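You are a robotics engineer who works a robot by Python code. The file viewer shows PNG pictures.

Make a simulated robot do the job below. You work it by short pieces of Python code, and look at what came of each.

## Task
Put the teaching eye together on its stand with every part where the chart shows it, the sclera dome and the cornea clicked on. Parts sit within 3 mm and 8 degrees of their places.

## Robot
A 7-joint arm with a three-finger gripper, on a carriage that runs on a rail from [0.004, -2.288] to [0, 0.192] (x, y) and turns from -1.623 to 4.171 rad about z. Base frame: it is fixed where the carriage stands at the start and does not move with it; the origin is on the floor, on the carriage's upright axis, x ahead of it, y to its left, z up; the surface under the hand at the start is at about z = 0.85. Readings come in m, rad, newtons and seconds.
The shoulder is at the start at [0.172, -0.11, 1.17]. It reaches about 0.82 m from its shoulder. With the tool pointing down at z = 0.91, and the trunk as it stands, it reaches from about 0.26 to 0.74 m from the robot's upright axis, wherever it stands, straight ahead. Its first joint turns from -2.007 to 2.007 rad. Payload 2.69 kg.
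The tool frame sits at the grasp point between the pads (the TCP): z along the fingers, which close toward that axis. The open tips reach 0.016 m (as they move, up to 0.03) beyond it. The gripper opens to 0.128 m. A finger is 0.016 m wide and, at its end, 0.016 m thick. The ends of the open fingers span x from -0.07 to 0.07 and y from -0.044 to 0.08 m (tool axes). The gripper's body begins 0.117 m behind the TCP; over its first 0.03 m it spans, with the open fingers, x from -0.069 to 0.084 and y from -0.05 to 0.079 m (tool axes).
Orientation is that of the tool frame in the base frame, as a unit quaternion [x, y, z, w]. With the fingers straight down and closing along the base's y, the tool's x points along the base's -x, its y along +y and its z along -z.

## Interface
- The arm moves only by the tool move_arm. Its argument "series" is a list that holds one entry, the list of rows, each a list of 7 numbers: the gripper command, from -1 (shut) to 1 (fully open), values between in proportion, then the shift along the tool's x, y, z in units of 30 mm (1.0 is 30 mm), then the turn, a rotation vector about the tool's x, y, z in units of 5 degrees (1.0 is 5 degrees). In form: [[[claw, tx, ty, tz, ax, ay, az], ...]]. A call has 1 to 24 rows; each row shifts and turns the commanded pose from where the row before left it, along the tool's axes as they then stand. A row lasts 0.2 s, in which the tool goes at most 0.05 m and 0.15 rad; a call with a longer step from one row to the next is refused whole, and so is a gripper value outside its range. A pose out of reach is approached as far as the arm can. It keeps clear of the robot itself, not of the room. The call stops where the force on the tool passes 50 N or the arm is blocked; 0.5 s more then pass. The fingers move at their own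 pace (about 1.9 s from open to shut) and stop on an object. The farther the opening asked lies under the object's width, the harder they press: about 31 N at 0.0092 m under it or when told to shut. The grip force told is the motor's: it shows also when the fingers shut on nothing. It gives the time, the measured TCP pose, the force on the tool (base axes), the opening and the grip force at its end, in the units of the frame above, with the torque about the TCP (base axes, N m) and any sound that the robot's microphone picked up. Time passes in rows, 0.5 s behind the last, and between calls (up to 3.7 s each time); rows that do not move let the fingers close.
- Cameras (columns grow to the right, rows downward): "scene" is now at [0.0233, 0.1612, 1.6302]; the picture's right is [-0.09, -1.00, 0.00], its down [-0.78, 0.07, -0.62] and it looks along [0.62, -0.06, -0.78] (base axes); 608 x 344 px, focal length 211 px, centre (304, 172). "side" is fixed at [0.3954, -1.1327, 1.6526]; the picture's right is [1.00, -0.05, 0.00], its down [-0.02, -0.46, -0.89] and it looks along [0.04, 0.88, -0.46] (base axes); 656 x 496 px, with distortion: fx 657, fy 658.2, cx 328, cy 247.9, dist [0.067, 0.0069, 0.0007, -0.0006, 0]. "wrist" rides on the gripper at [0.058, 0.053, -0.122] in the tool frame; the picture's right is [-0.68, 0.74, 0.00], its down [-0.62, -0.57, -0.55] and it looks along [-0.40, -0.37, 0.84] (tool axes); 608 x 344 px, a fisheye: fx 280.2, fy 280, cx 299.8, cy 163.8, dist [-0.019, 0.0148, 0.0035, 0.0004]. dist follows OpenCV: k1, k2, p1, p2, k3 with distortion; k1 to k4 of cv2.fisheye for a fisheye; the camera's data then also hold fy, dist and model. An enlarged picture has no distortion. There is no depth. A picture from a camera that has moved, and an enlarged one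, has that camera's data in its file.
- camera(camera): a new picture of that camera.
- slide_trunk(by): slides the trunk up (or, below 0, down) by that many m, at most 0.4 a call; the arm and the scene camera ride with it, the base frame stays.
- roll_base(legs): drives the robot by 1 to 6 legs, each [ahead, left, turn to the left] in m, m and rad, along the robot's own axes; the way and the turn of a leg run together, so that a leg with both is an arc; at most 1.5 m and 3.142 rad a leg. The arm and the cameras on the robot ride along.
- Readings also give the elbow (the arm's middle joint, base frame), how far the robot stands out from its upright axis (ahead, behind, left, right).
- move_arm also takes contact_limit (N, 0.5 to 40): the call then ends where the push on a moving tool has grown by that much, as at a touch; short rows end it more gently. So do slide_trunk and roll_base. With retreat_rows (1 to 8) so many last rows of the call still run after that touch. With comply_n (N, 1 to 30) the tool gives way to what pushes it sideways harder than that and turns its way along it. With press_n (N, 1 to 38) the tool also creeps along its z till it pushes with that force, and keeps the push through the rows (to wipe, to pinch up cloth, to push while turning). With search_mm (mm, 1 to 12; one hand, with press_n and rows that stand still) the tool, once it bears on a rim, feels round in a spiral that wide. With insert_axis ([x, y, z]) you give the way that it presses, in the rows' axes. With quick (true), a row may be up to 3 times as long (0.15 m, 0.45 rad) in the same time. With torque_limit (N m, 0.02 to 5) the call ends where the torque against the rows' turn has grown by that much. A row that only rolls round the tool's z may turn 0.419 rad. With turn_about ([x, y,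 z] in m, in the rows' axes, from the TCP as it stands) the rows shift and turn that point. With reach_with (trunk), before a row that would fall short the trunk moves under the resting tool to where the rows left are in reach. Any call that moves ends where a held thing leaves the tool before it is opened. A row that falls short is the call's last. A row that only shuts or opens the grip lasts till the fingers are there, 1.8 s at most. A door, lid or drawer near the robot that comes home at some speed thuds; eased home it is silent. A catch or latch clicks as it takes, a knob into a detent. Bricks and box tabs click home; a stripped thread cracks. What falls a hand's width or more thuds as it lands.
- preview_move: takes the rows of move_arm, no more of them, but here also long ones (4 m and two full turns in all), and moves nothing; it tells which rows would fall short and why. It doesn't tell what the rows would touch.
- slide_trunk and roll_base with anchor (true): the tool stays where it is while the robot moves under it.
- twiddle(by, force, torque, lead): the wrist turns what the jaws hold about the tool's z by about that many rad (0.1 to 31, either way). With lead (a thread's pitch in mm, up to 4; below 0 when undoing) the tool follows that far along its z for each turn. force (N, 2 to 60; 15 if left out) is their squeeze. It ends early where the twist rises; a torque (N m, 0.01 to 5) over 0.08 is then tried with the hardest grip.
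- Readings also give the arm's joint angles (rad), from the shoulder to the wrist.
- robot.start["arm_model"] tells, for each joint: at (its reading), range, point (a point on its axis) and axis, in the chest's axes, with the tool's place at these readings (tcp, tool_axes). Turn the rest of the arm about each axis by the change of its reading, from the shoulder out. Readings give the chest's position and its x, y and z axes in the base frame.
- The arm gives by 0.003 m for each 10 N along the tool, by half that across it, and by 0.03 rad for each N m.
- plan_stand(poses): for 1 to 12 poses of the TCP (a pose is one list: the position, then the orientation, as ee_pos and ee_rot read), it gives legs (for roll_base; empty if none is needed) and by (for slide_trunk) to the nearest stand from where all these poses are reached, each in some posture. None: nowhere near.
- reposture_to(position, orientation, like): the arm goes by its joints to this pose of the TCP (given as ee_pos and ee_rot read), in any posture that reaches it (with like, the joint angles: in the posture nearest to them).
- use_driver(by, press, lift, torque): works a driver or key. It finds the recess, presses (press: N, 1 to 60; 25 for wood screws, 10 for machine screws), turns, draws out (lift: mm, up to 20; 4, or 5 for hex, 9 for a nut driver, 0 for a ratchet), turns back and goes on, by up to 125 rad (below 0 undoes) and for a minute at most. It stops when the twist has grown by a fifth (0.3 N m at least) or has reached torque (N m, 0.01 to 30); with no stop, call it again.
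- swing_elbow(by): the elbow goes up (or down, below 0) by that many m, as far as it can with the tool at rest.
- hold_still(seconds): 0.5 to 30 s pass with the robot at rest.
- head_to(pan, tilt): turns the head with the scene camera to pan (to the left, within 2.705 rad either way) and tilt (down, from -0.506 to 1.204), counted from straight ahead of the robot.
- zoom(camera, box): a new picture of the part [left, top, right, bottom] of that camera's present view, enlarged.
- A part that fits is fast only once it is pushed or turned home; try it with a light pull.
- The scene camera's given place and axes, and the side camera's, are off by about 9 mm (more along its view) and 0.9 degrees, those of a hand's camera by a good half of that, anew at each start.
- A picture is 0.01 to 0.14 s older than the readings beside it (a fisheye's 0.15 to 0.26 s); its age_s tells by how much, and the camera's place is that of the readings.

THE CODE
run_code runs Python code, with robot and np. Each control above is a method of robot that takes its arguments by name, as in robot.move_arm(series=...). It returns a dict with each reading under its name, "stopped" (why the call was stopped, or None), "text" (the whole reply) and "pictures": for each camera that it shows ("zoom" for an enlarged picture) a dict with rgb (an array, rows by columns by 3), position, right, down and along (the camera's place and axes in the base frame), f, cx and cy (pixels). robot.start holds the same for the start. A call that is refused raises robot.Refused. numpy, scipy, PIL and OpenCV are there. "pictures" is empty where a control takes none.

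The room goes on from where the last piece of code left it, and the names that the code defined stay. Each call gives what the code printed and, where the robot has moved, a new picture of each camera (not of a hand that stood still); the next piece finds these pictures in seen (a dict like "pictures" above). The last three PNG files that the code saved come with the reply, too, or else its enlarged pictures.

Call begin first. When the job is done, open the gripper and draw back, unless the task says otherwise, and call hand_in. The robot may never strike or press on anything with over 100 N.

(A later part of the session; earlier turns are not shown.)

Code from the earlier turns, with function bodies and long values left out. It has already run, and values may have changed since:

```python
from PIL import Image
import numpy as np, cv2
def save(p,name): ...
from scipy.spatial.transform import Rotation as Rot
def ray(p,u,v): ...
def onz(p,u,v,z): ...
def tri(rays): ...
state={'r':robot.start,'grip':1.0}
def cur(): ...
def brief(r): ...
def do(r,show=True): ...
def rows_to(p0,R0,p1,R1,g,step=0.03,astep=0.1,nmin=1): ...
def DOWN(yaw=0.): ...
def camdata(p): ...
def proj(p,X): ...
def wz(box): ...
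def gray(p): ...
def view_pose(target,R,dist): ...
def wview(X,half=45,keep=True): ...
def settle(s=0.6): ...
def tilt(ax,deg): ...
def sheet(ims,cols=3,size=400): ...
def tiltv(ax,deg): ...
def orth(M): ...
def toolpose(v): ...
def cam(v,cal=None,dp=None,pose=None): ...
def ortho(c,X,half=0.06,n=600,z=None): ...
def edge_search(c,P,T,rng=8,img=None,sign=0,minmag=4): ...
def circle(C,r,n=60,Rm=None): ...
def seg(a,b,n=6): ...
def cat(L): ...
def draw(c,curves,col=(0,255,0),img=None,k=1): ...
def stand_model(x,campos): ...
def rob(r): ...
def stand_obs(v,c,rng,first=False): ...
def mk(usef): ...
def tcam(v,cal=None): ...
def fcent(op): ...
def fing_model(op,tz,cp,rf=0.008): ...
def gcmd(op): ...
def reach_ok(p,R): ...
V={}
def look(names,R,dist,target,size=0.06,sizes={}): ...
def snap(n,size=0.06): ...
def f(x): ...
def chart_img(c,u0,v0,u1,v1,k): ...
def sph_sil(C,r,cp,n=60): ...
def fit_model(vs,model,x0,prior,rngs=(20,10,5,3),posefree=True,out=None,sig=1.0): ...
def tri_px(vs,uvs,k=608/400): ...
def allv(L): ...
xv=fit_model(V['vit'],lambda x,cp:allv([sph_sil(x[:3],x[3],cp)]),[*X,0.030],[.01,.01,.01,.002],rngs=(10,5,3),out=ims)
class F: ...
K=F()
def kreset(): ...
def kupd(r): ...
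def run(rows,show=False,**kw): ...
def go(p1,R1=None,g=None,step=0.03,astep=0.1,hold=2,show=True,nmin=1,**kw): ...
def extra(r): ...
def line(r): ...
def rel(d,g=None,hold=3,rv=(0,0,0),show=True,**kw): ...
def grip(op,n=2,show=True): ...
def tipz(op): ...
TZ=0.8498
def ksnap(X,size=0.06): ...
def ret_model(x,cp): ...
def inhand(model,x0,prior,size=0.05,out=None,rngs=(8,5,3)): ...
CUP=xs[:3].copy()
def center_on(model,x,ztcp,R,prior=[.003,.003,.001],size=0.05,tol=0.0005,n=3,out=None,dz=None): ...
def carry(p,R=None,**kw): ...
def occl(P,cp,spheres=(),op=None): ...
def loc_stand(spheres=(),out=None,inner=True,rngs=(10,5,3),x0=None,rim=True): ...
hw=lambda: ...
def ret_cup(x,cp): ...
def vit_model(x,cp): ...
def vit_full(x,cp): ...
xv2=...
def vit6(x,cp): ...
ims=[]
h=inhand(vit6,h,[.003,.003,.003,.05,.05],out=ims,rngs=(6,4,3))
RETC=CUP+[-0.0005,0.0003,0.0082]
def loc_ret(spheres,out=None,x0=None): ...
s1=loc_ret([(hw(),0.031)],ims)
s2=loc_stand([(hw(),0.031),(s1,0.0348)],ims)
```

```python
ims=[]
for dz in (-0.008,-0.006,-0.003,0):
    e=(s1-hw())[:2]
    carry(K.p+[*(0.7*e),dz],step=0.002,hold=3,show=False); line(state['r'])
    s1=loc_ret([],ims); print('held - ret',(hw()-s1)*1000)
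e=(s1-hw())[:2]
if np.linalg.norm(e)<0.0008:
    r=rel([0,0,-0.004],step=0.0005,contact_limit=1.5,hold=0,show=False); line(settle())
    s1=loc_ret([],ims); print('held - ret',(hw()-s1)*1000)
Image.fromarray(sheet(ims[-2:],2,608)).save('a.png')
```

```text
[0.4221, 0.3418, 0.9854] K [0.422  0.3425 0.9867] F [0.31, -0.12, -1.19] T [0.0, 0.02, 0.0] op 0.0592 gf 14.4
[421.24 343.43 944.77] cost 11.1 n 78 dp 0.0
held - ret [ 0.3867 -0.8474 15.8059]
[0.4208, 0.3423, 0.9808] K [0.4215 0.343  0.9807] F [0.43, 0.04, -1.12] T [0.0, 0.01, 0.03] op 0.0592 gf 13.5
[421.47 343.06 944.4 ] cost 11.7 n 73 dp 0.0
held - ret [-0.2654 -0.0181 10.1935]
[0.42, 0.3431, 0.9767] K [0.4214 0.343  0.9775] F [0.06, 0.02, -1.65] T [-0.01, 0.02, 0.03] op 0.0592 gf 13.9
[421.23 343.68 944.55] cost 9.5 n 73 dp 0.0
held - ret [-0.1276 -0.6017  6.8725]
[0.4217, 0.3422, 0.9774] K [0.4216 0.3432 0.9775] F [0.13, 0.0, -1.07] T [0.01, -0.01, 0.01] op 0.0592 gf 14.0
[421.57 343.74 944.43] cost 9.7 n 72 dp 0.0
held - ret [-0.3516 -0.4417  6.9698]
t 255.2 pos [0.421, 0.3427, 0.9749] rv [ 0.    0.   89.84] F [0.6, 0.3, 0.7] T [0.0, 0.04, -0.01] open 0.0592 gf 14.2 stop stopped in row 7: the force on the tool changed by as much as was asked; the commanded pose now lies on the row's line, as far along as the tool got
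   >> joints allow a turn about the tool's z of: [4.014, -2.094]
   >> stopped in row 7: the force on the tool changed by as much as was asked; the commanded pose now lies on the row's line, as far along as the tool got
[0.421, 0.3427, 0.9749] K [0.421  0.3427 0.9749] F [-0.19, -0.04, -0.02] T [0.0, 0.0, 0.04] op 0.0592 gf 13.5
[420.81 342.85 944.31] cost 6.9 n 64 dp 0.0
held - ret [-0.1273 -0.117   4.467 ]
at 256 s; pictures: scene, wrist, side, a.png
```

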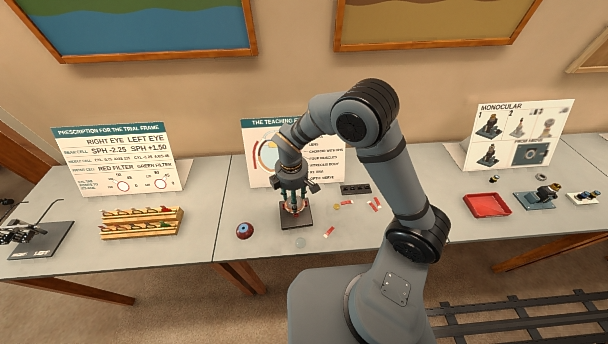

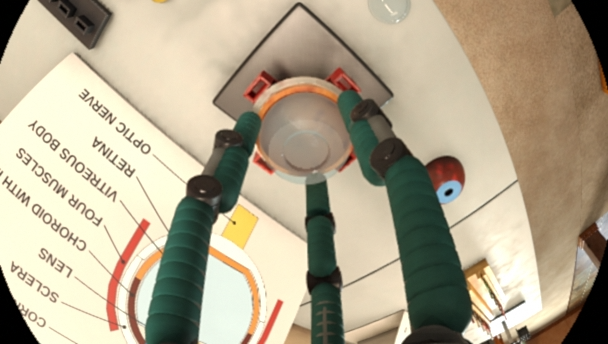

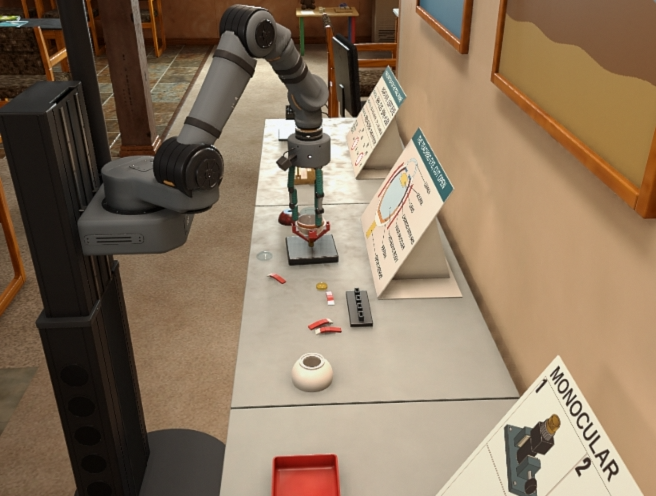

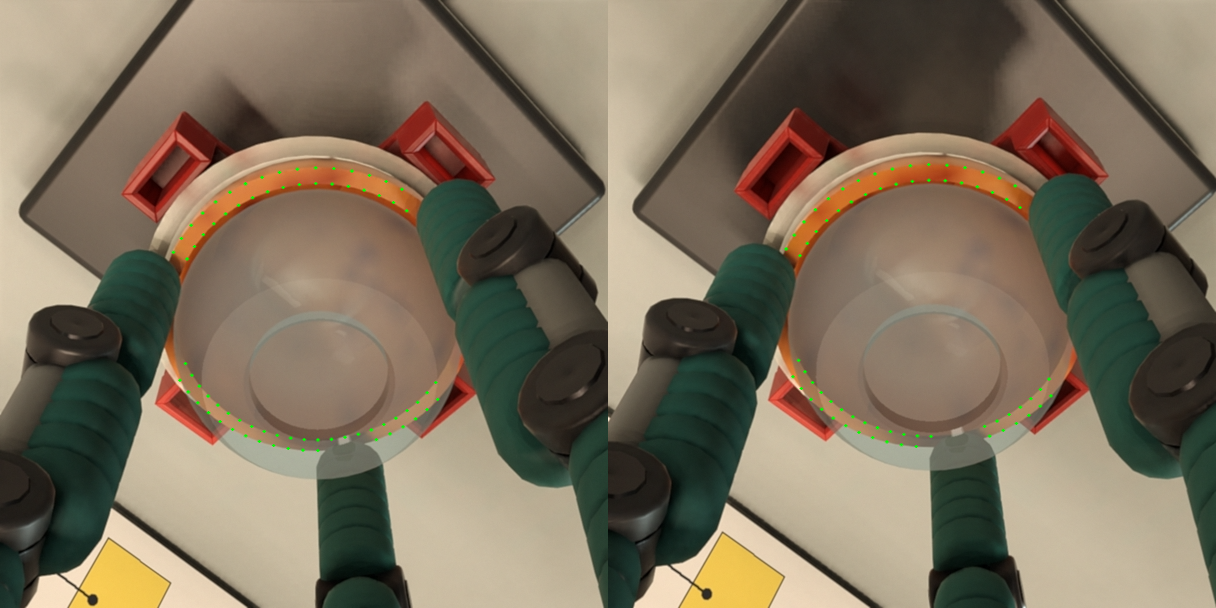

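```python
rel([0,0,0.0006])
grip(0.066); grip(0.075)
rel([0,0,0.035],step=0.008)
grip(0.11)
ims=[]
def vit6w(x,cp):
    Rm=Rot.from_rotvec([x[3],x[4],0])
    P,T=sph_sil(x[:3],xv2[3],cp); vis=((P-x[:3])[:,2]<0.016)&((P-x[:3])[:,2]>0.002)
    P2,T2=cat([circle(x[:3]+Rm.apply([0,0,0.0189]),r_,Rm=Rm) for r_ in (0.0226,0.01344)])
    P,T=np.vstack([P,P2]),np.vstack([T,T2]); vis=np.r_[vis,np.ones(120,bool)]
    return P,T,vis&occl(P,cp)
vs=[ksnap(RETC+[0,0,0.01],0.055)]
s1=loc_ret([],ims)
xx=fit_model(vs,vit6w,[*s1,0,0],[.001,.001,.001,.05,.05],rngs=(8,5,3),posefree=False,out=ims); print('vit-ret',(xx[:3]-s1)*1000)
zs=robot.zoom(camera='side',box=[270,190,355,255])['pictures']['zoom']
Image.fromarray(sheet(ims+[zs['rgb']],3,520)).save('a.png')
```

```text
[0.4205, 0.3425, 0.9757] K [0.4208 0.3426 0.9756] F [0.06, 0.06, -0.4] T [0.02, 0.01, -0.01] op 0.0592 gf 14.1
[0.4205, 0.3425, 0.9757] K [0.4208 0.3426 0.9756] F [0.12, -0.36, -0.53] T [-0.02, 0.03, 0.0] op 0.0656 gf 0.1
[0.4205, 0.3425, 0.9757] K [0.4208 0.3426 0.9756] F [0.22, -0.24, 0.27] T [0.01, 0.0, -0.04] op 0.0744 gf 0.2
[0.4203, 0.3429, 1.0112] K [0.4206 0.3427 1.0108] F [0.15, -0.11, 0.29] T [0.0, -0.01, 0.01] op 0.0744 gf 0.1
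[0.4202, 0.3429, 1.0112] K [0.4206 0.3427 1.0108] F [-0.26, 0.15, 0.03] T [-0.05, -0.02, -0.02] op 0.1099 gf 0.0
[421.06 342.3  944.01] cost 23.4 n 111 dp 0.0
[421.61 341.9  943.06   1.11  -2.93] cost 37.8 n 137 dp 0.0
vit-ret [ 0.5488 -0.403  -0.9511]
at 261 s; pictures: scene, wrist, side, a.png
```

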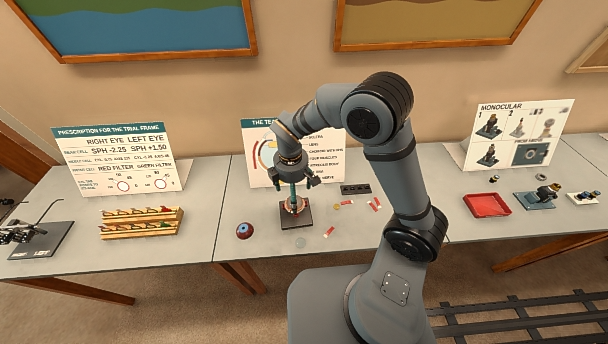

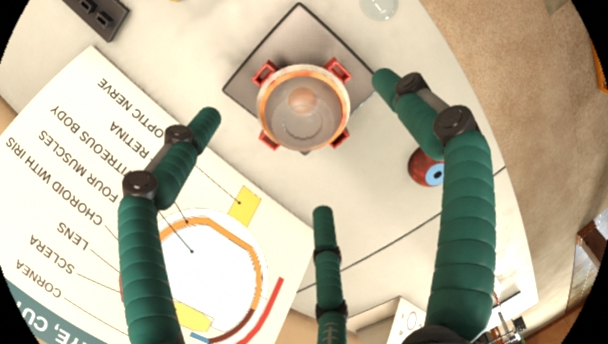

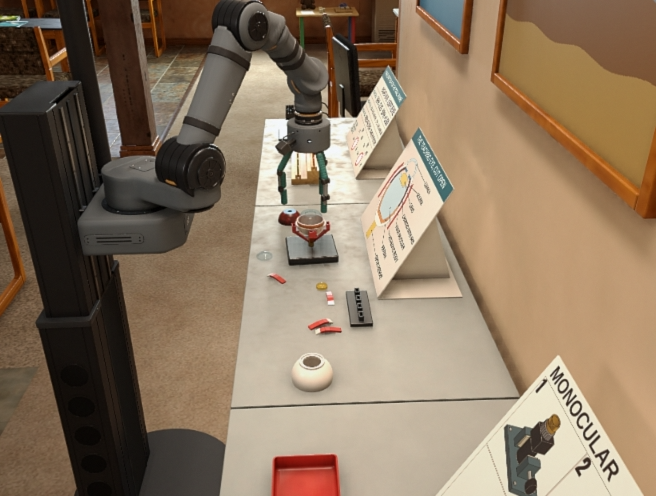

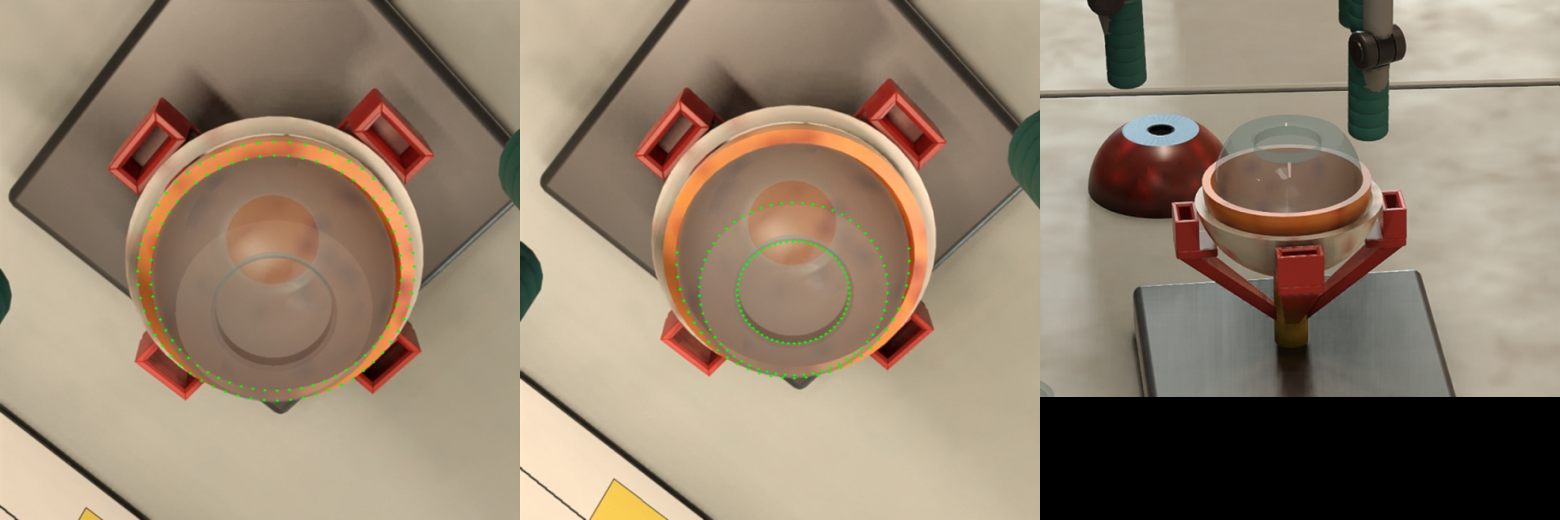

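```python
def disc_model(C,r,z0,z1,cp,Rm=None):
    """silhouette of an upright short cylinder: near half of the lower circle, far half of the upper"""
    Rm=Rot.identity() if Rm is None else Rm
    up=Rm.apply([0,0,1]); up=up*np.sign(up@(cp-C))
    P0,T0=circle(C+up*z0,r,Rm=Rm);P1,T1=circle(C+up*z1,r,Rm=Rm)
    v0=((P0-C-up*z0)*(cp-P0)).sum(1)>0; v1=((P1-C-up*z1)*(cp-P1)).sum(1)<0
    return np.vstack([P0,P1]),np.vstack([T0,T1]),np.r_[v0,v1]
ims=[]
X,e=tri_px([V['lens'][0],V['lens'][2]],[(158,170),(185,140)],k=608/320);print(X,e)
xl=fit_model([V['lens'][0],V['lens'][2]],lambda x,cp:disc_model(x[:3],x[3],x[4],x[5],cp),[X[0],X[1],TZ,0.0129,0.0025,0.0083],[.003,.003,.0003,.001,.001,.001],rngs=(15,8,4),out=ims)
go([CUP[0],CUP[1],1.03],show=False)
go([xl[0],xl[1],1.0],DOWN(30),g=gcmd(0.036),show=False)
go([xl[0],xl[1],0.905],DOWN(30),step=0.012,hold=3)
def lens_model(x,cp):
    P,T,vis=disc_model(x[:3],xl[3],xl[4],xl[5],cp); return P,T,vis&occl(P,cp)
v=ksnap(xl[:3],0.035)
x=fit_model([v],lens_model,[xl[0],xl[1],TZ],[.003,.003,.0007],rngs=(18,8,4),posefree=False,out=ims)
Image.fromarray(sheet(ims,3,520)).save('a.png')
```

```text
[0.4428 0.1712 0.8528] [0.03 0.03]
[441.74 170.8  849.75  12.88   2.25   7.98] cost 1.1 n 120 dp 0.21
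go [0.4417 0.1708 0.905 ] meas-aim [-0.2  1.9  2. ] [0.   0.   0.27] K-aim [-0.   0.3  0.3] F [0.27, -0.11, 0.21] op 0.0363 gf 0.2 q [0.962, -1.375, 0.646, 2.121, -0.11, 0.433, -0.22]
[441.92 170.64 848.86] cost 1.2 n 49 dp 0.0
at 267 s; pictures: scene, wrist, side, a.png
```

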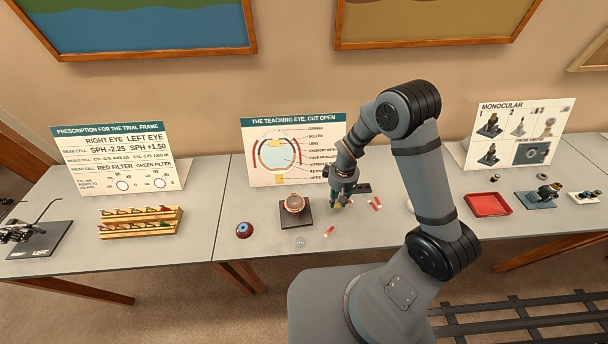

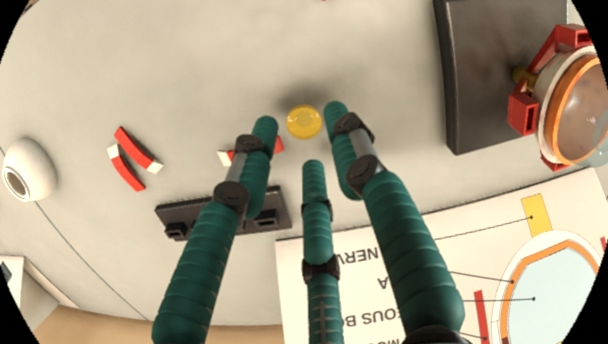

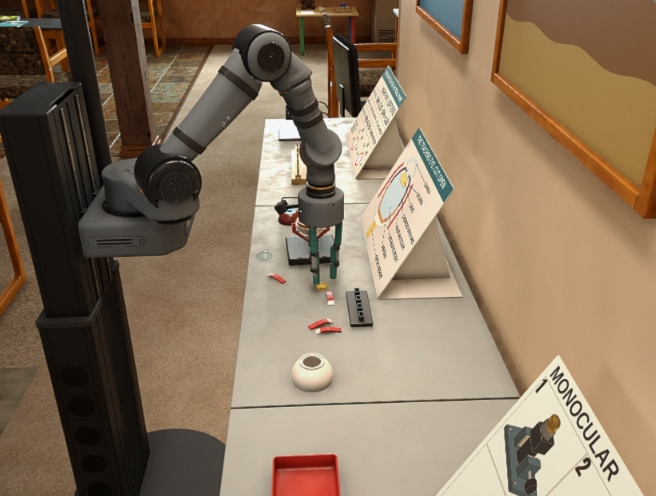

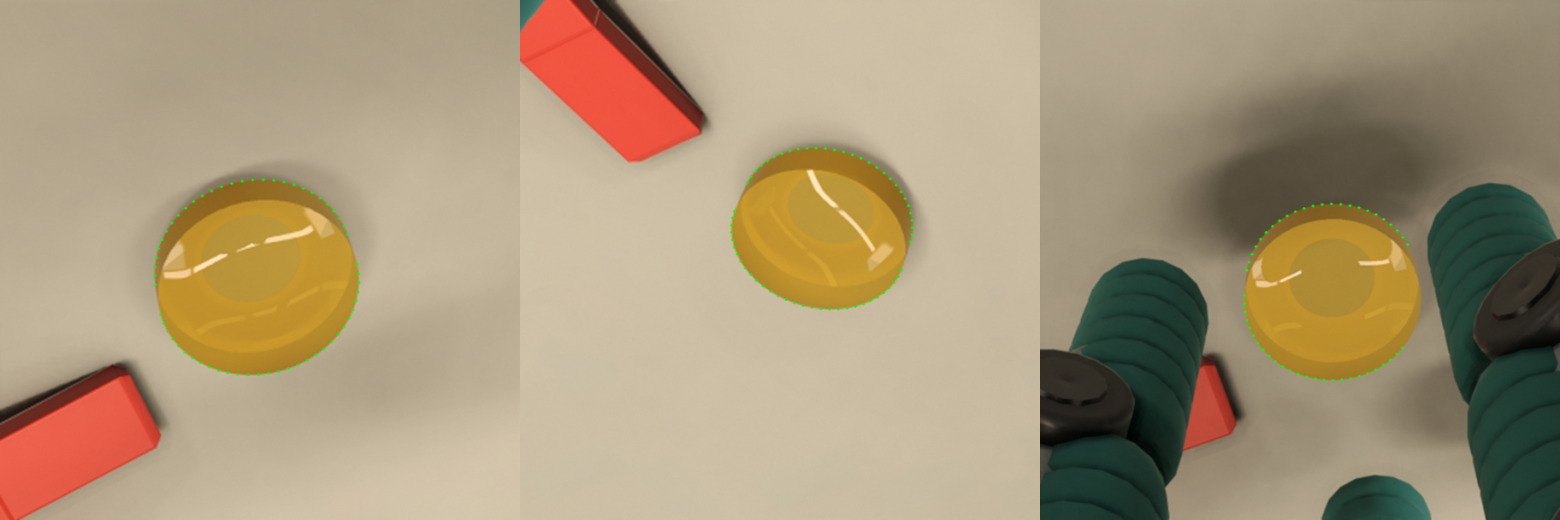

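```python
ims=[]
x=center_on(lens_model,x,0.036,DOWN(30),size=0.035,prior=[.003,.003,.0007],out=ims)
r=rel([0,0,-0.009],step=0.0007,contact_limit=1.5,hold=0,show=False); line(settle())
zt=K.p[2]
rel([0,0,0.0028])
v=ksnap(x,0.035); x=fit_model([v],lens_model,[x[0],x[1],zt-0.030],[.003,.003,.0007],rngs=(10,5,3),posefree=False,out=ims); print((x-K.p)*1000)
if np.linalg.norm((x-K.p)[:2])>0.0007:
    rel([*(0.7*(x-K.p)[:2]),0]); v=ksnap(x,0.035); x=fit_model([v],lens_model,x,[.003,.003,.0007],rngs=(10,5,3),posefree=False,out=ims); print((x-K.p)*1000)
grip(0.031); grip(0.020,4)
def lens6(x,cp):
    P,T,vis=disc_model(x[:3],xl[3],xl[4],xl[5],cp,Rot.from_rotvec([x[3],x[4],0])); return P,T,vis&occl(K.p+K.R.apply(P),K.p+K.R.apply(cp))
for dz in(0.003,0.006): carry(K.p+[0,0,dz],step=0.002)
settle(1.5)
h=inhand(lens6,[0,0,0.033,0,0],[.001,.001,.003,.02,.02],size=0.035,out=ims)
Image.fromarray(sheet(ims[-2:],2,608)).save('a.png')
```

```text
[441.18 170.75 848.83] cost 0.1 n 47 dp 0.0
   offset [ -0.82  -0.12 -36.14]
[441.74 170.66 849.05] cost 0.2 n 47 dp 0.0
   offset [  0.26  -0.16 -36.14]
t 272.2 pos [0.4434, 0.1701, 0.8803] rv [ 0.    0.   30.27] F [-0.1, -0.1, 0.2] T [-0.03, 0.0, 0.0] open 0.0363 gf 0.0 stop stopped in row 10: the force on the tool changed by as much as was asked; the commanded pose now lies on the row's line, as far along as the tool got
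   >> joints allow a turn about the tool's z of: [3.142, -2.793]
   >> stopped in row 10: the force on the tool changed by as much as was asked; the commanded pose now lies on the row's line, as far along as the tool got
[0.4434, 0.1702, 0.8803] K [0.4434 0.1701 0.8803] F [0.16, -0.04, -0.16] T [-0.01, 0.01, 0.03] op 0.0363 gf 0.2
[0.4432, 0.1713, 0.8833] K [0.4433 0.1707 0.8832] F [0.14, 0.01, 0.45] T [-0.02, -0.02, -0.02] op 0.0363 gf 0.0
[442.63 171.62 850.19] cost 0.2 n 45 dp 0.0
[ -0.6676   0.9157 -33.0132]
[0.4417, 0.1709, 0.8833] K [0.4425 0.1712 0.8832] F [0.49, 0.28, 0.02] T [-0.01, -0.02, 0.01] op 0.0363 gf 0.0
[442.73 170.86 850.25] cost 0.8 n 47 dp 0.0
[  0.2706  -0.3336 -32.9831]
[0.4417, 0.171, 0.8833] K [0.4425 0.1712 0.8832] F [0.04, -0.17, 0.0] T [-0.01, 0.05, -0.02] op 0.0311 gf 0.1
[0.4417, 0.171, 0.8833] K [0.4425 0.1712 0.8832] F [0.15, -0.26, -0.11] T [0.01, -0.01, 0.0] op 0.0256 gf 15.1
go [0.4425 0.1712 0.8862] meas-aim [-0.6 -0.8 -1.1] [ 0.    0.   -0.47] K-aim [-0.1 -0.2 -0.3] F [-0.34, -0.18, 0.1] op 0.0256 gf 15.0 q [0.979, -1.395, 0.749, 2.103, -0.084, 0.333, -0.185]
go [0.4423 0.171  0.892 ] meas-aim [-0.8  1.5  0. ] [ 0.    0.   -0.35] K-aim [-0.2  0.3  0. ] F [-0.1, 0.08, 0.0] op 0.0256 gf 14.6 q [0.976, -1.391, 0.724, 2.11, -0.089, 0.354, -0.19]
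[ 0.02 -0.07 33.   -0.79  0.68] cost 0.0 n 21 dp 0.0
at 281 s; pictures: scene, wrist, side, a.png
```

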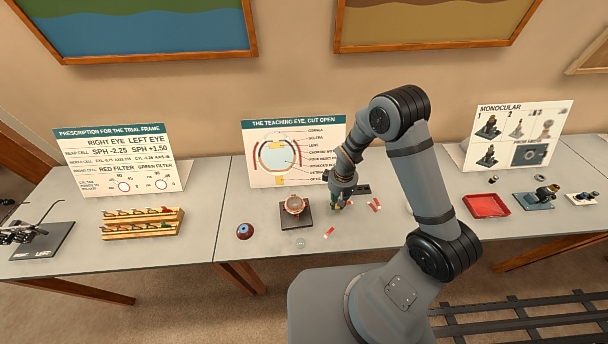

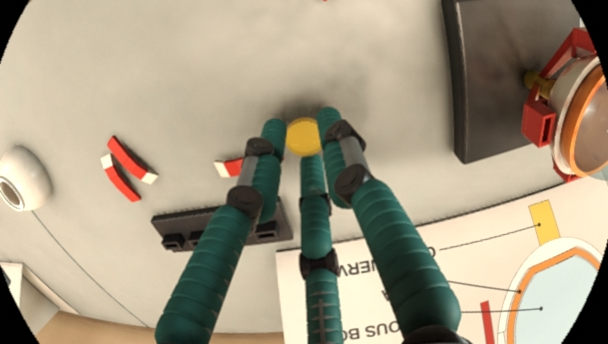

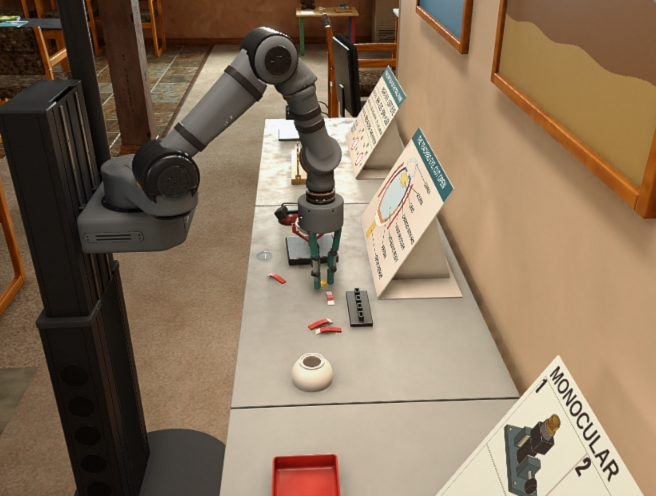

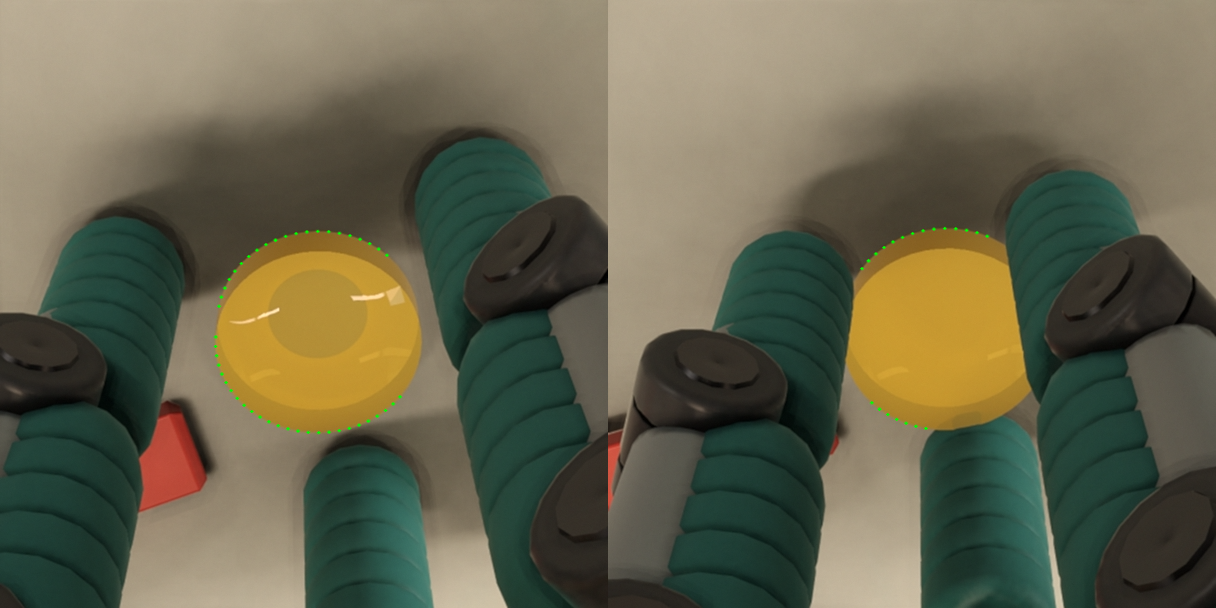

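```python
carry([0.44,0.18,0.97],step=0.012)
carry([0.435,0.22,1.04],step=0.012)
carry([CUP[0]-0.0003,CUP[1],1.04],DOWN(45),step=0.012,hold=3)
ims=[]
SEAT=RETC+[0,0,0.0189]
def loc_seat(out=None,spheres=()):
    v=ksnap(SEAT,0.05)
    def m(x,cp):
        P,T=cat([circle(x[:3],0.0340),circle(x[:3],0.0309),circle(x[:3]+[x[3],x[4],0.0185],0.01344),circle(x[:3]+[x[3],x[4],0.0185],0.0226)]); return P,T,occl(P,cp,spheres)
    return fit_model([v],m,[*RETC,0,0],[.002,.002,.0006,.0007,.0007],rngs=(8,5,3),posefree=False,out=out)
sl=lambda:[(hw()+[0,0,0.005],0.0135)]
a=loc_seat(ims,sl())
carry([CUP[0]-0.0003,CUP[1],1.015],step=0.005,hold=3)
a=loc_seat(ims,sl())
print('held - seat',(hw()-a[:3]-[a[3],a[4],0.0185])*1000)
Image.fromarray(sheet(ims,2,608)).save('a.png')
```

```text
go [0.44 0.18 0.97] meas-aim [ 0.9 -1.2 -0.6] [ 0.    0.   -0.28] K-aim [ 0.1 -0.2 -0.1] F [-0.03, -0.29, 0.26] op 0.0256 gf 15.5 q [0.916, -1.347, 0.476, 2.122, -0.161, 0.627, -0.246]
go [0.435 0.22  1.04 ] meas-aim [-0.3  0.2 -0.1] [ 0.03 -0.11 -0.24] K-aim [-0.  0. -0.] F [-0.31, 0.37, 0.77] op 0.0256 gf 15.6 q [0.791, -1.333, 0.293, 2.046, -0.248, 0.935, -0.22]
go [0.4215 0.3422 1.04  ] meas-aim [-1.1  0.4 -2. ] [-0.11 -0.04 -0.33] K-aim [-0.2  0.1 -0.3] F [-0.15, -0.12, 0.14] op 0.0256 gf 14.7 q [0.536, -1.37, 0.382, 1.908, -0.265, 0.995, -0.208]
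[422.08 342.14 945.37   0.39  -0.3 ] cost 34.9 n 129 dp 0.0
go [0.4215 0.3422 1.015 ] meas-aim [ 0.1 -0.2 -0.8] [-0.09 -0.04 -0.28] K-aim [ 0.  -0.  -0.1] F [0.04, 0.06, -0.17] op 0.0256 gf 15.2 q [0.552, -1.384, 0.436, 1.937, -0.237, 0.895, -0.178]
[421.89 342.77 944.55   0.65  -0.39] cost 25.9 n 96 dp 0.0
held - seat [-0.9656 -0.3159 18.8215]
at 289 s; pictures: scene, wrist, side, a.png
```

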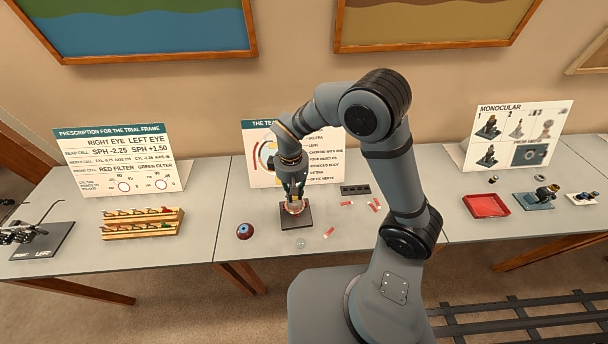

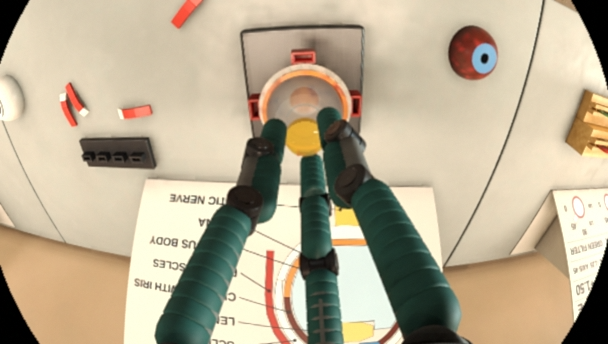

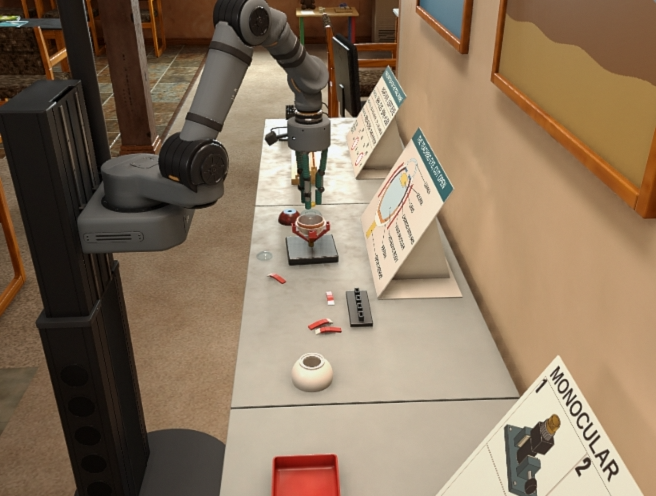

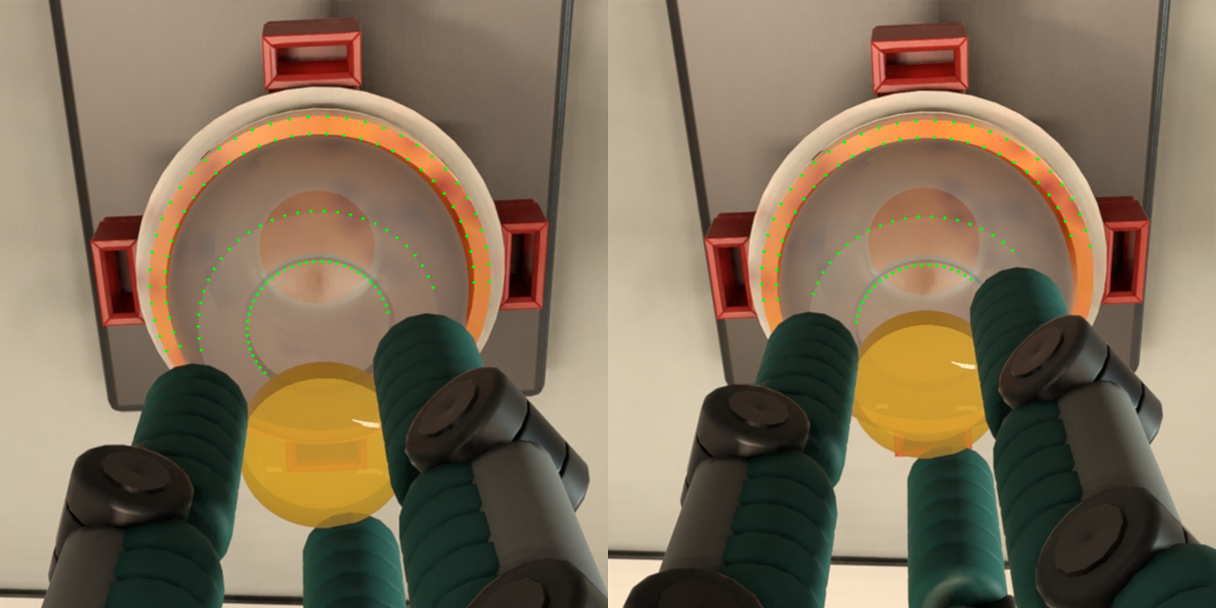

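```python
ims=[]
def seat_now():
    s1=loc_ret(sl(),ims); return s1+[0.0005,-0.00035,0.0189]
t=seat_now()
for dz in (-0.008,-0.006,-0.003,0):
    e=(t-hw())[:2]
    carry(K.p+[*(0.7*e),dz],step=0.002,hold=3,show=False); line(state['r'])
    t=seat_now(); print('held - seat',(hw()-t)*1000)
if np.linalg.norm((t-hw())[:2])<0.0006:
    r=rel([0,0,-0.0065],step=0.0005,contact_limit=1.5,hold=0,show=False); line(settle())
    t=seat_now(); print('held - seat',(hw()-t)*1000)
Image.fromarray(sheet(ims[-2:],2,608)).save('a.png')
```

```text
[421.81 342.79 944.93] cost 9.2 n 56 dp 0.0
[0.4224, 0.3438, 1.0072] K [0.4221 0.3426 1.0069] F [-0.02, -0.33, 0.2] T [0.04, -0.01, -0.02] op 0.0256 gf 15.0
[422.06 342.03 944.62] cost 7.7 n 51 dp 0.0
held - seat [-0.407   0.8697 10.404 ]
[0.4223, 0.3399, 1.0015] K [0.4224 0.3417 1.001 ] F [0.1, 0.04, -0.14] T [-0.02, 0.02, -0.01] op 0.0256 gf 14.9
[422.39 342.71 944.65] cost 6.3 n 50 dp 0.0
held - seat [-0.4661 -0.7805  4.4646]
[0.4222, 0.3424, 0.9976] K [0.4226 0.3423 0.9979] F [-0.31, 0.13, -0.05] T [-0.02, -0.02, -0.02] op 0.0256 gf 14.6
[422.21 342.23 944.89] cost 9.2 n 50 dp 0.0
held - seat [-0.0442  0.2737  1.1589]
[0.4232, 0.3413, 0.9978] K [0.4227 0.3419 0.9979] F [0.32, 0.01, -0.06] T [0.01, -0.01, -0.04] op 0.0256 gf 14.6
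[421.19 342.06 944.86] cost 9.3 n 51 dp 0.0
held - seat [1.1006 0.1233 1.1606]
at 294 s; pictures: scene, wrist, side, a.png
```

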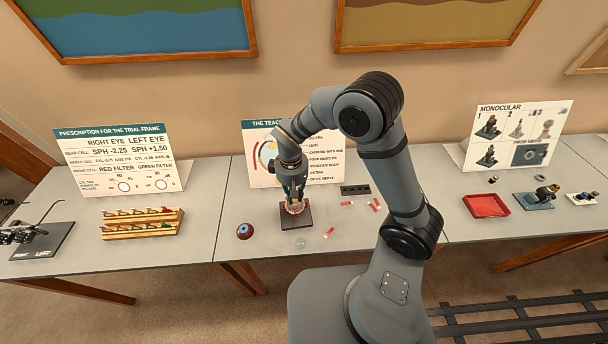

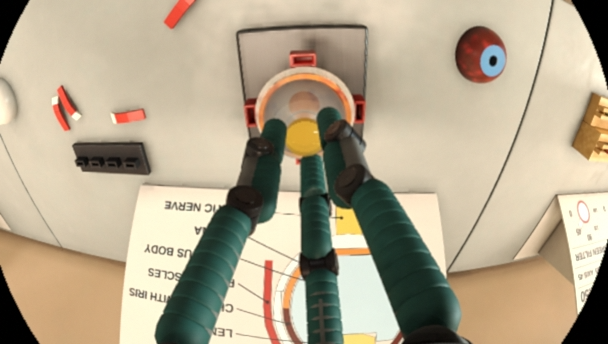

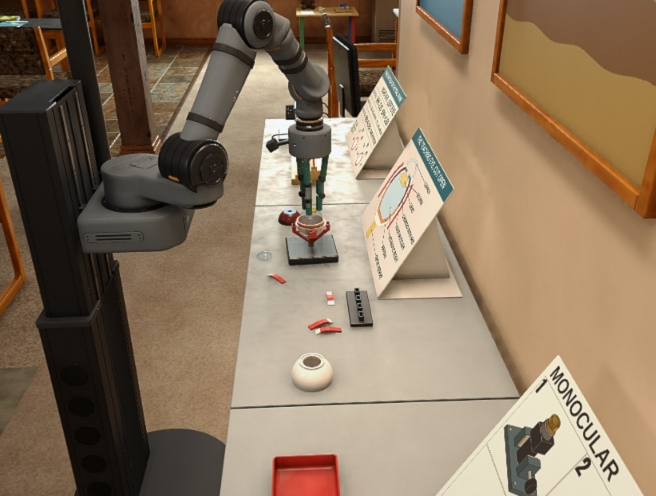

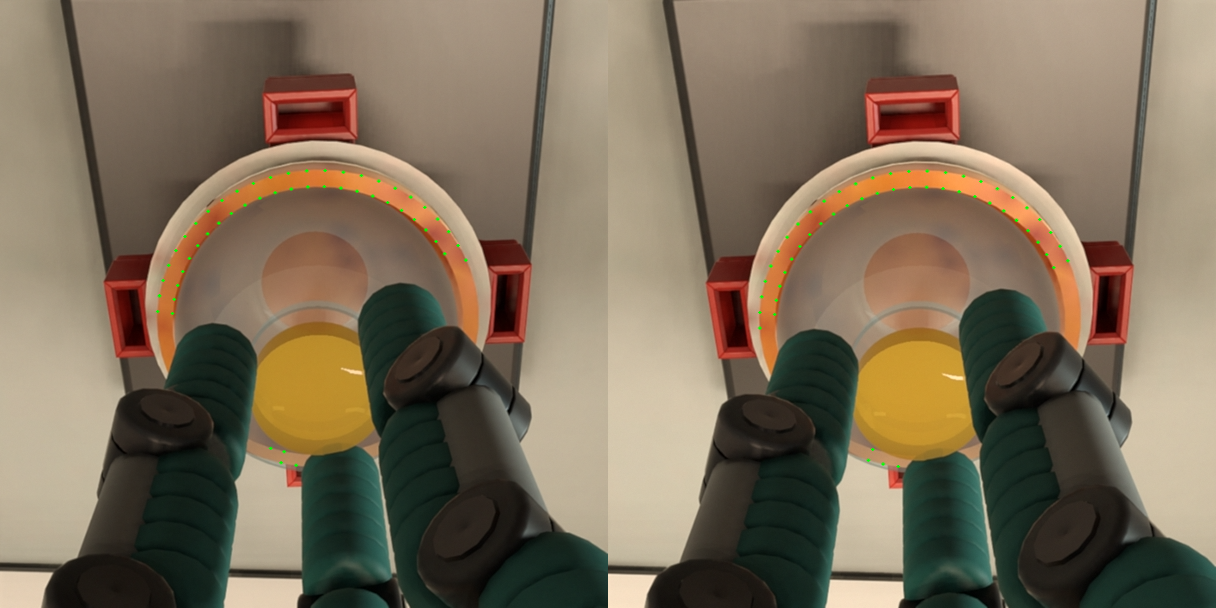

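```python
import io,contextlib
def quiet(fn,*a,**k):
    with contextlib.redirect_stdout(io.StringIO()): return fn(*a,**k)
def raw(d,hold=3,**kw):
    g=state['grip']; row=[g,*map(float,K.R.inv().apply(d)/0.03),0,0,0]
    return run([row]+[[g,0,0,0,0,0,0]]*hold,**kw)
raw([0,0,0.004]); ims=[]; tot=np.zeros(3)
for d in [(0,0,0),(0,0,0),(0,0,.3),(0,0,.3),(0,0,-.3),(0,0,-.3),(-.3,0,0),(-.3,0,0),(-.3,0,0),(-.3,0,0),(.3,0,0),(.3,0,0),(0,.3,0),(0,.3,0),(0,.3,0),(0,-.3,0),(0,-.3,0),(0,-.3,0),(0,-.3,0)]:
    r=raw(np.array(d)/1000); tot+=d
    t=quiet(seat_now); print(d,np.round(tot,1),'vis',np.round((hw()-t)*1000,2),'ee',r['ee_pos'],r['joint angles'],r['chest position'][2])
import matplotlib
```

```text
(0, 0, 0) [0. 0. 0.] vis [0.05 0.22 4.93] ee [0.4217, 0.3424, 1.0022] [0.555, -1.389, 0.469, 1.948, -0.222, 0.845, -0.164] 1.1929
(0, 0, 0) [0. 0. 0.] vis [0.05 0.23 4.94] ee [0.4217, 0.3424, 1.0022] [0.555, -1.389, 0.469, 1.948, -0.222, 0.845, -0.164] 1.1929
(0, 0, 0.3) [0.  0.  0.3] vis [0.02 0.24 5.11] ee [0.4217, 0.3424, 1.0022] [0.555, -1.389, 0.469, 1.948, -0.222, 0.845, -0.164] 1.1929
(0, 0, 0.3) [0.  0.  0.6] vis [0.15 0.23 5.69] ee [0.4213, 0.3414, 1.0025] [0.555, -1.389, 0.468, 1.948, -0.223, 0.848, -0.164] 1.1929
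(0, 0, -0.3) [0.  0.  0.3] vis [1.13 0.18 5.49] ee [0.4231, 0.3426, 1.0015] [0.555, -1.386, 0.468, 1.944, -0.223, 0.85, -0.168] 1.1929
(0, 0, -0.3) [0. 0. 0.] vis [1.04 0.21 4.93] ee [0.4225, 0.3427, 1.0024] [0.555, -1.386, 0.471, 1.946, -0.222, 0.845, -0.166] 1.1929
(-0.3, 0, 0) [-0.3  0.   0. ] vis [0.11 0.26 4.75] ee [0.4223, 0.3416, 1.0004] [0.555, -1.389, 0.469, 1.948, -0.222, 0.845, -0.164] 1.1929
(-0.3, 0, 0) [-0.6  0.   0. ] vis [0.08 0.31 4.85] ee [0.4224, 0.3417, 1.0004] [0.555, -1.389, 0.469, 1.948, -0.222, 0.845, -0.164] 1.1929
(-0.3, 0, 0) [-0.9  0.   0. ] vis [-0.86  0.35  5.34] ee [0.4203, 0.3429, 1.0025] [0.555, -1.391, 0.466, 1.95, -0.223, 0.846, -0.162] 1.1929
(-0.3, 0, 0) [-1.2  0.   0. ] vis [-0.8   0.35  5.38] ee [0.4204, 0.3429, 1.0025] [0.555, -1.391, 0.466, 1.95, -0.223, 0.846, -0.162] 1.1929
(0.3, 0, 0) [-0.9  0.   0. ] vis [-0.77  0.34  5.32] ee [0.4204, 0.3429, 1.0025] [0.555, -1.391, 0.466, 1.95, -0.223, 0.846, -0.162] 1.1929
(0.3, 0, 0) [-0.6  0.   0. ] vis [-0.78  0.35  5.35] ee [0.4204, 0.3429, 1.0025] [0.555, -1.391, 0.466, 1.95, -0.223, 0.846, -0.162] 1.1929
(0, 0.3, 0) [-0.6  0.3  0. ] vis [-0.8   0.37  5.43] ee [0.4204, 0.343, 1.0025] [0.555, -1.391, 0.466, 1.95, -0.223, 0.846, -0.162] 1.1929
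(0, 0.3, 0) [-0.6  0.6  0. ] vis [-0.69  1.36  5.28] ee [0.4222, 0.3433, 1.0013] [0.553, -1.389, 0.468, 1.948, -0.223, 0.848, -0.161] 1.1929
(0, 0.3, 0) [-0.6  0.9  0. ] vis [0.36 1.22 5.25] ee [0.4214, 0.3432, 1.001] [0.552, -1.388, 0.469, 1.946, -0.223, 0.848, -0.164] 1.1929
(0, -0.3, 0) [-0.6  0.6  0. ] vis [0.33 1.26 5.24] ee [0.4214, 0.3432, 1.001] [0.552, -1.388, 0.468, 1.946, -0.223, 0.848, -0.164] 1.1929
(0, -0.3, 0) [-0.6  0.3  0. ] vis [0.28 0.3  5.19] ee [0.4229, 0.3425, 1.0022] [0.553, -1.388, 0.468, 1.948, -0.223, 0.848, -0.164] 1.1929
(0, -0.3, 0) [-0.6 -0.   0. ] vis [0.24 0.26 5.24] ee [0.4229, 0.3426, 1.0022] [0.553, -1.388, 0.468, 1.948, -0.223, 0.848, -0.164] 1.1929
(0, -0.3, 0) [-0.6 -0.3  0. ] vis [ 0.24 -0.68  5.09] ee [0.4222, 0.3409, 1.0012] [0.557, -1.388, 0.466, 1.95, -0.223, 0.846, -0.166] 1.1929
Traceback (most recent call last):
  File "code44", line 12, in <module>
    import matplotlib
ModuleNotFoundError: No module named 'matplotlib'
at 312 s; pictures: scene, wrist, side, 471_zoom.png, 473_zoom.png, 475_zoom.png
```

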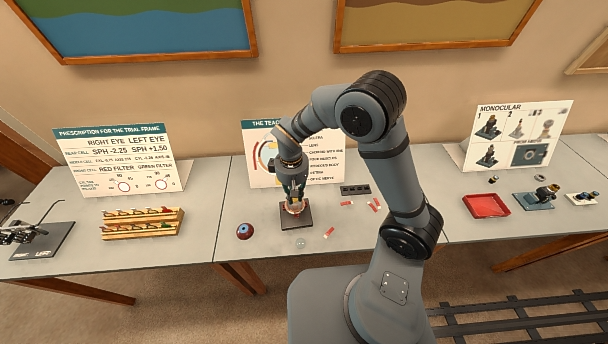

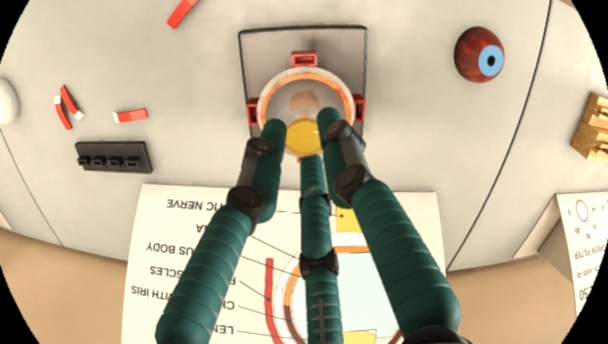

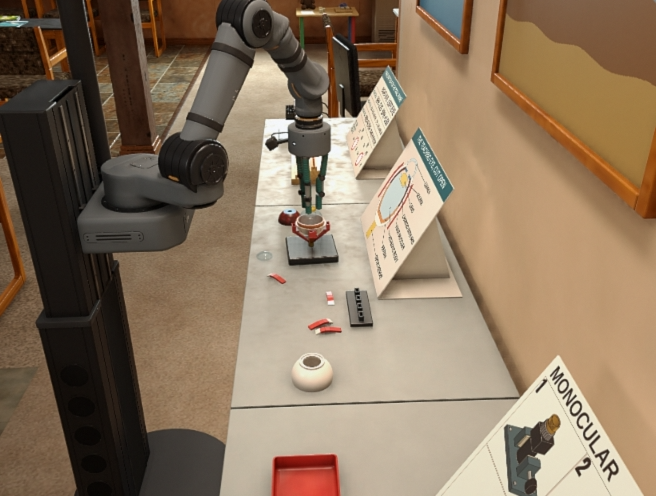

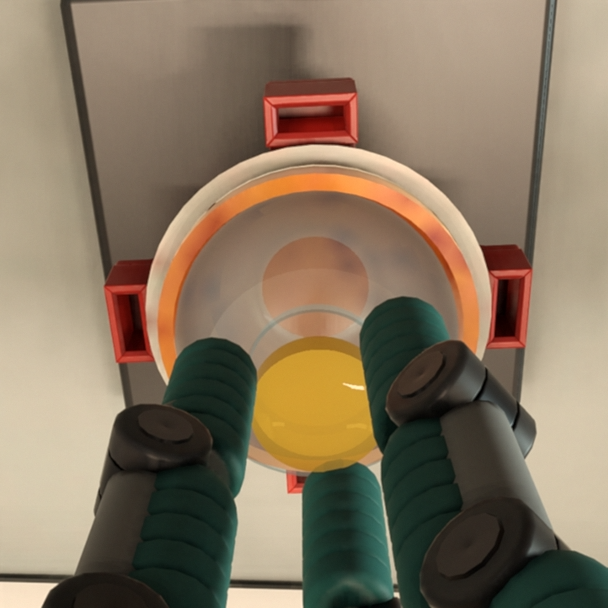

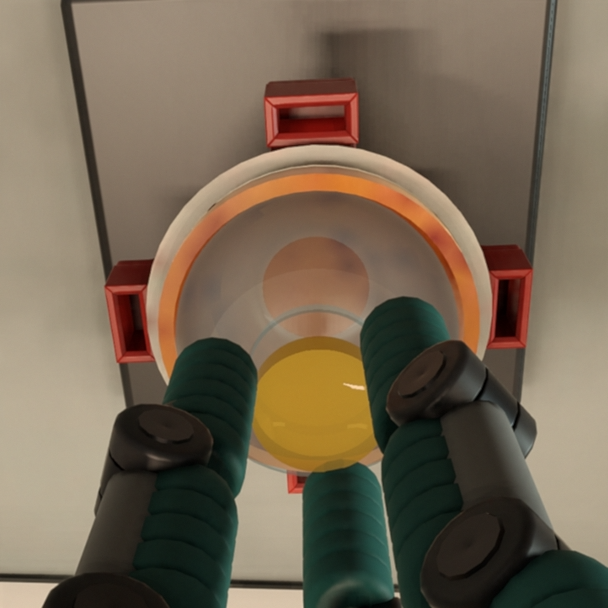

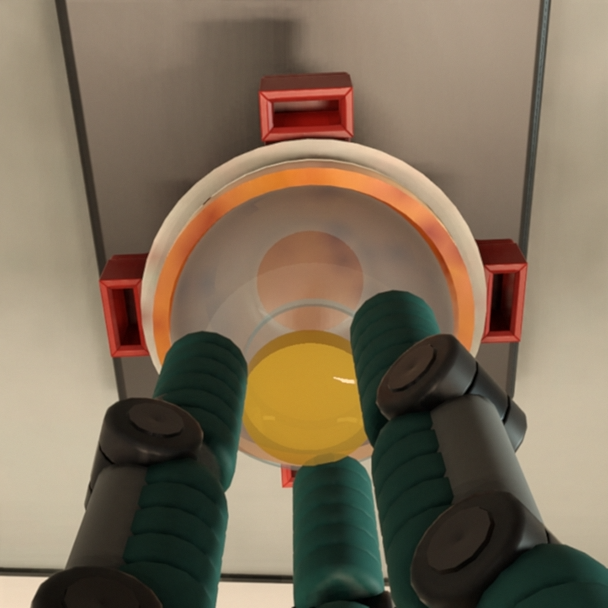

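```python
def servo(err,dz=0.0,tol=0.00056,n=4,**kw):
    """step by dz, then mend the xy error (a function giving target - held) on the 1 mm grid"""
    if dz: raw([0,0,dz],**kw)
    for i in range(n):
        e=err(); print('   err',np.round(e*1000,2),'F',state['r'].get('mean force'),'z',state['r']['ee_pos'][2])
        d=np.where(np.abs(e[:2])>tol,np.sign(e[:2])*np.maximum(np.abs(e[:2])-0.0003,0.0005),0)
        if not d.any(): return e
        raw([*d,0],**kw)
    return err()
ims=[]
err=lambda:quiet(seat_now)-hw()
e=servo(err); e=servo(err,-0.003); e=servo(err,-0.002)
if np.abs(e[:2]).max()<0.00056:
    r=rel([0,0,-0.0055],step=0.0005,contact_limit=1.5,hold=0,show=False); line(settle())
    print(err()*1000)
Image.fromarray(sheet(ims[-2:],2,608)).save('a.png')
```

```text
err [-0.23  0.69 -5.13] F [-0.15, 0.21, -0.26] z 1.0012
   err [ 0.77 -0.38 -5.07] F [-0.05, 0.25, 0.15] z 1.0013
   err [-0.27 -0.3  -5.05] F [0.16, 0.11, 0.26] z 1.0008
   err [-0.26 -0.44 -1.98] F [-0.08, -0.15, -0.2] z 0.9989
   err [-0.28  0.69 -0.06] F [0.1, -0.05, 0.14] z 0.9972
   err [-0.37 -0.43 -0.23] F [-0.16, 0.24, 0.03] z 0.9962
t 318.7 pos [0.422, 0.3431, 0.9937] rv [-0.12  0.   44.67] F [0.1, -0.3, 0.1] T [-0.02, -0.02, -0.01] open 0.0256 gf 14.5 stop stopped in row 7: the force on the tool changed by as much as was asked; the commanded pose now lies on the row's line, as far along as the tool got
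   >> joints allow a turn about the tool's z of: [3.142, -2.793]
   >> stopped in row 7: the force on the tool changed by as much as was asked; the commanded pose now lies on the row's line, as far along as the tool got
[0.4227, 0.3427, 0.9945] K [0.422  0.3431 0.9937] F [-0.02, -0.15, 0.41] T [-0.01, 0.03, -0.01] op 0.0256 gf 14.9
[-0.2101 -0.3782  2.5593]
at 319 s; pictures: scene, wrist, side, a.png
```

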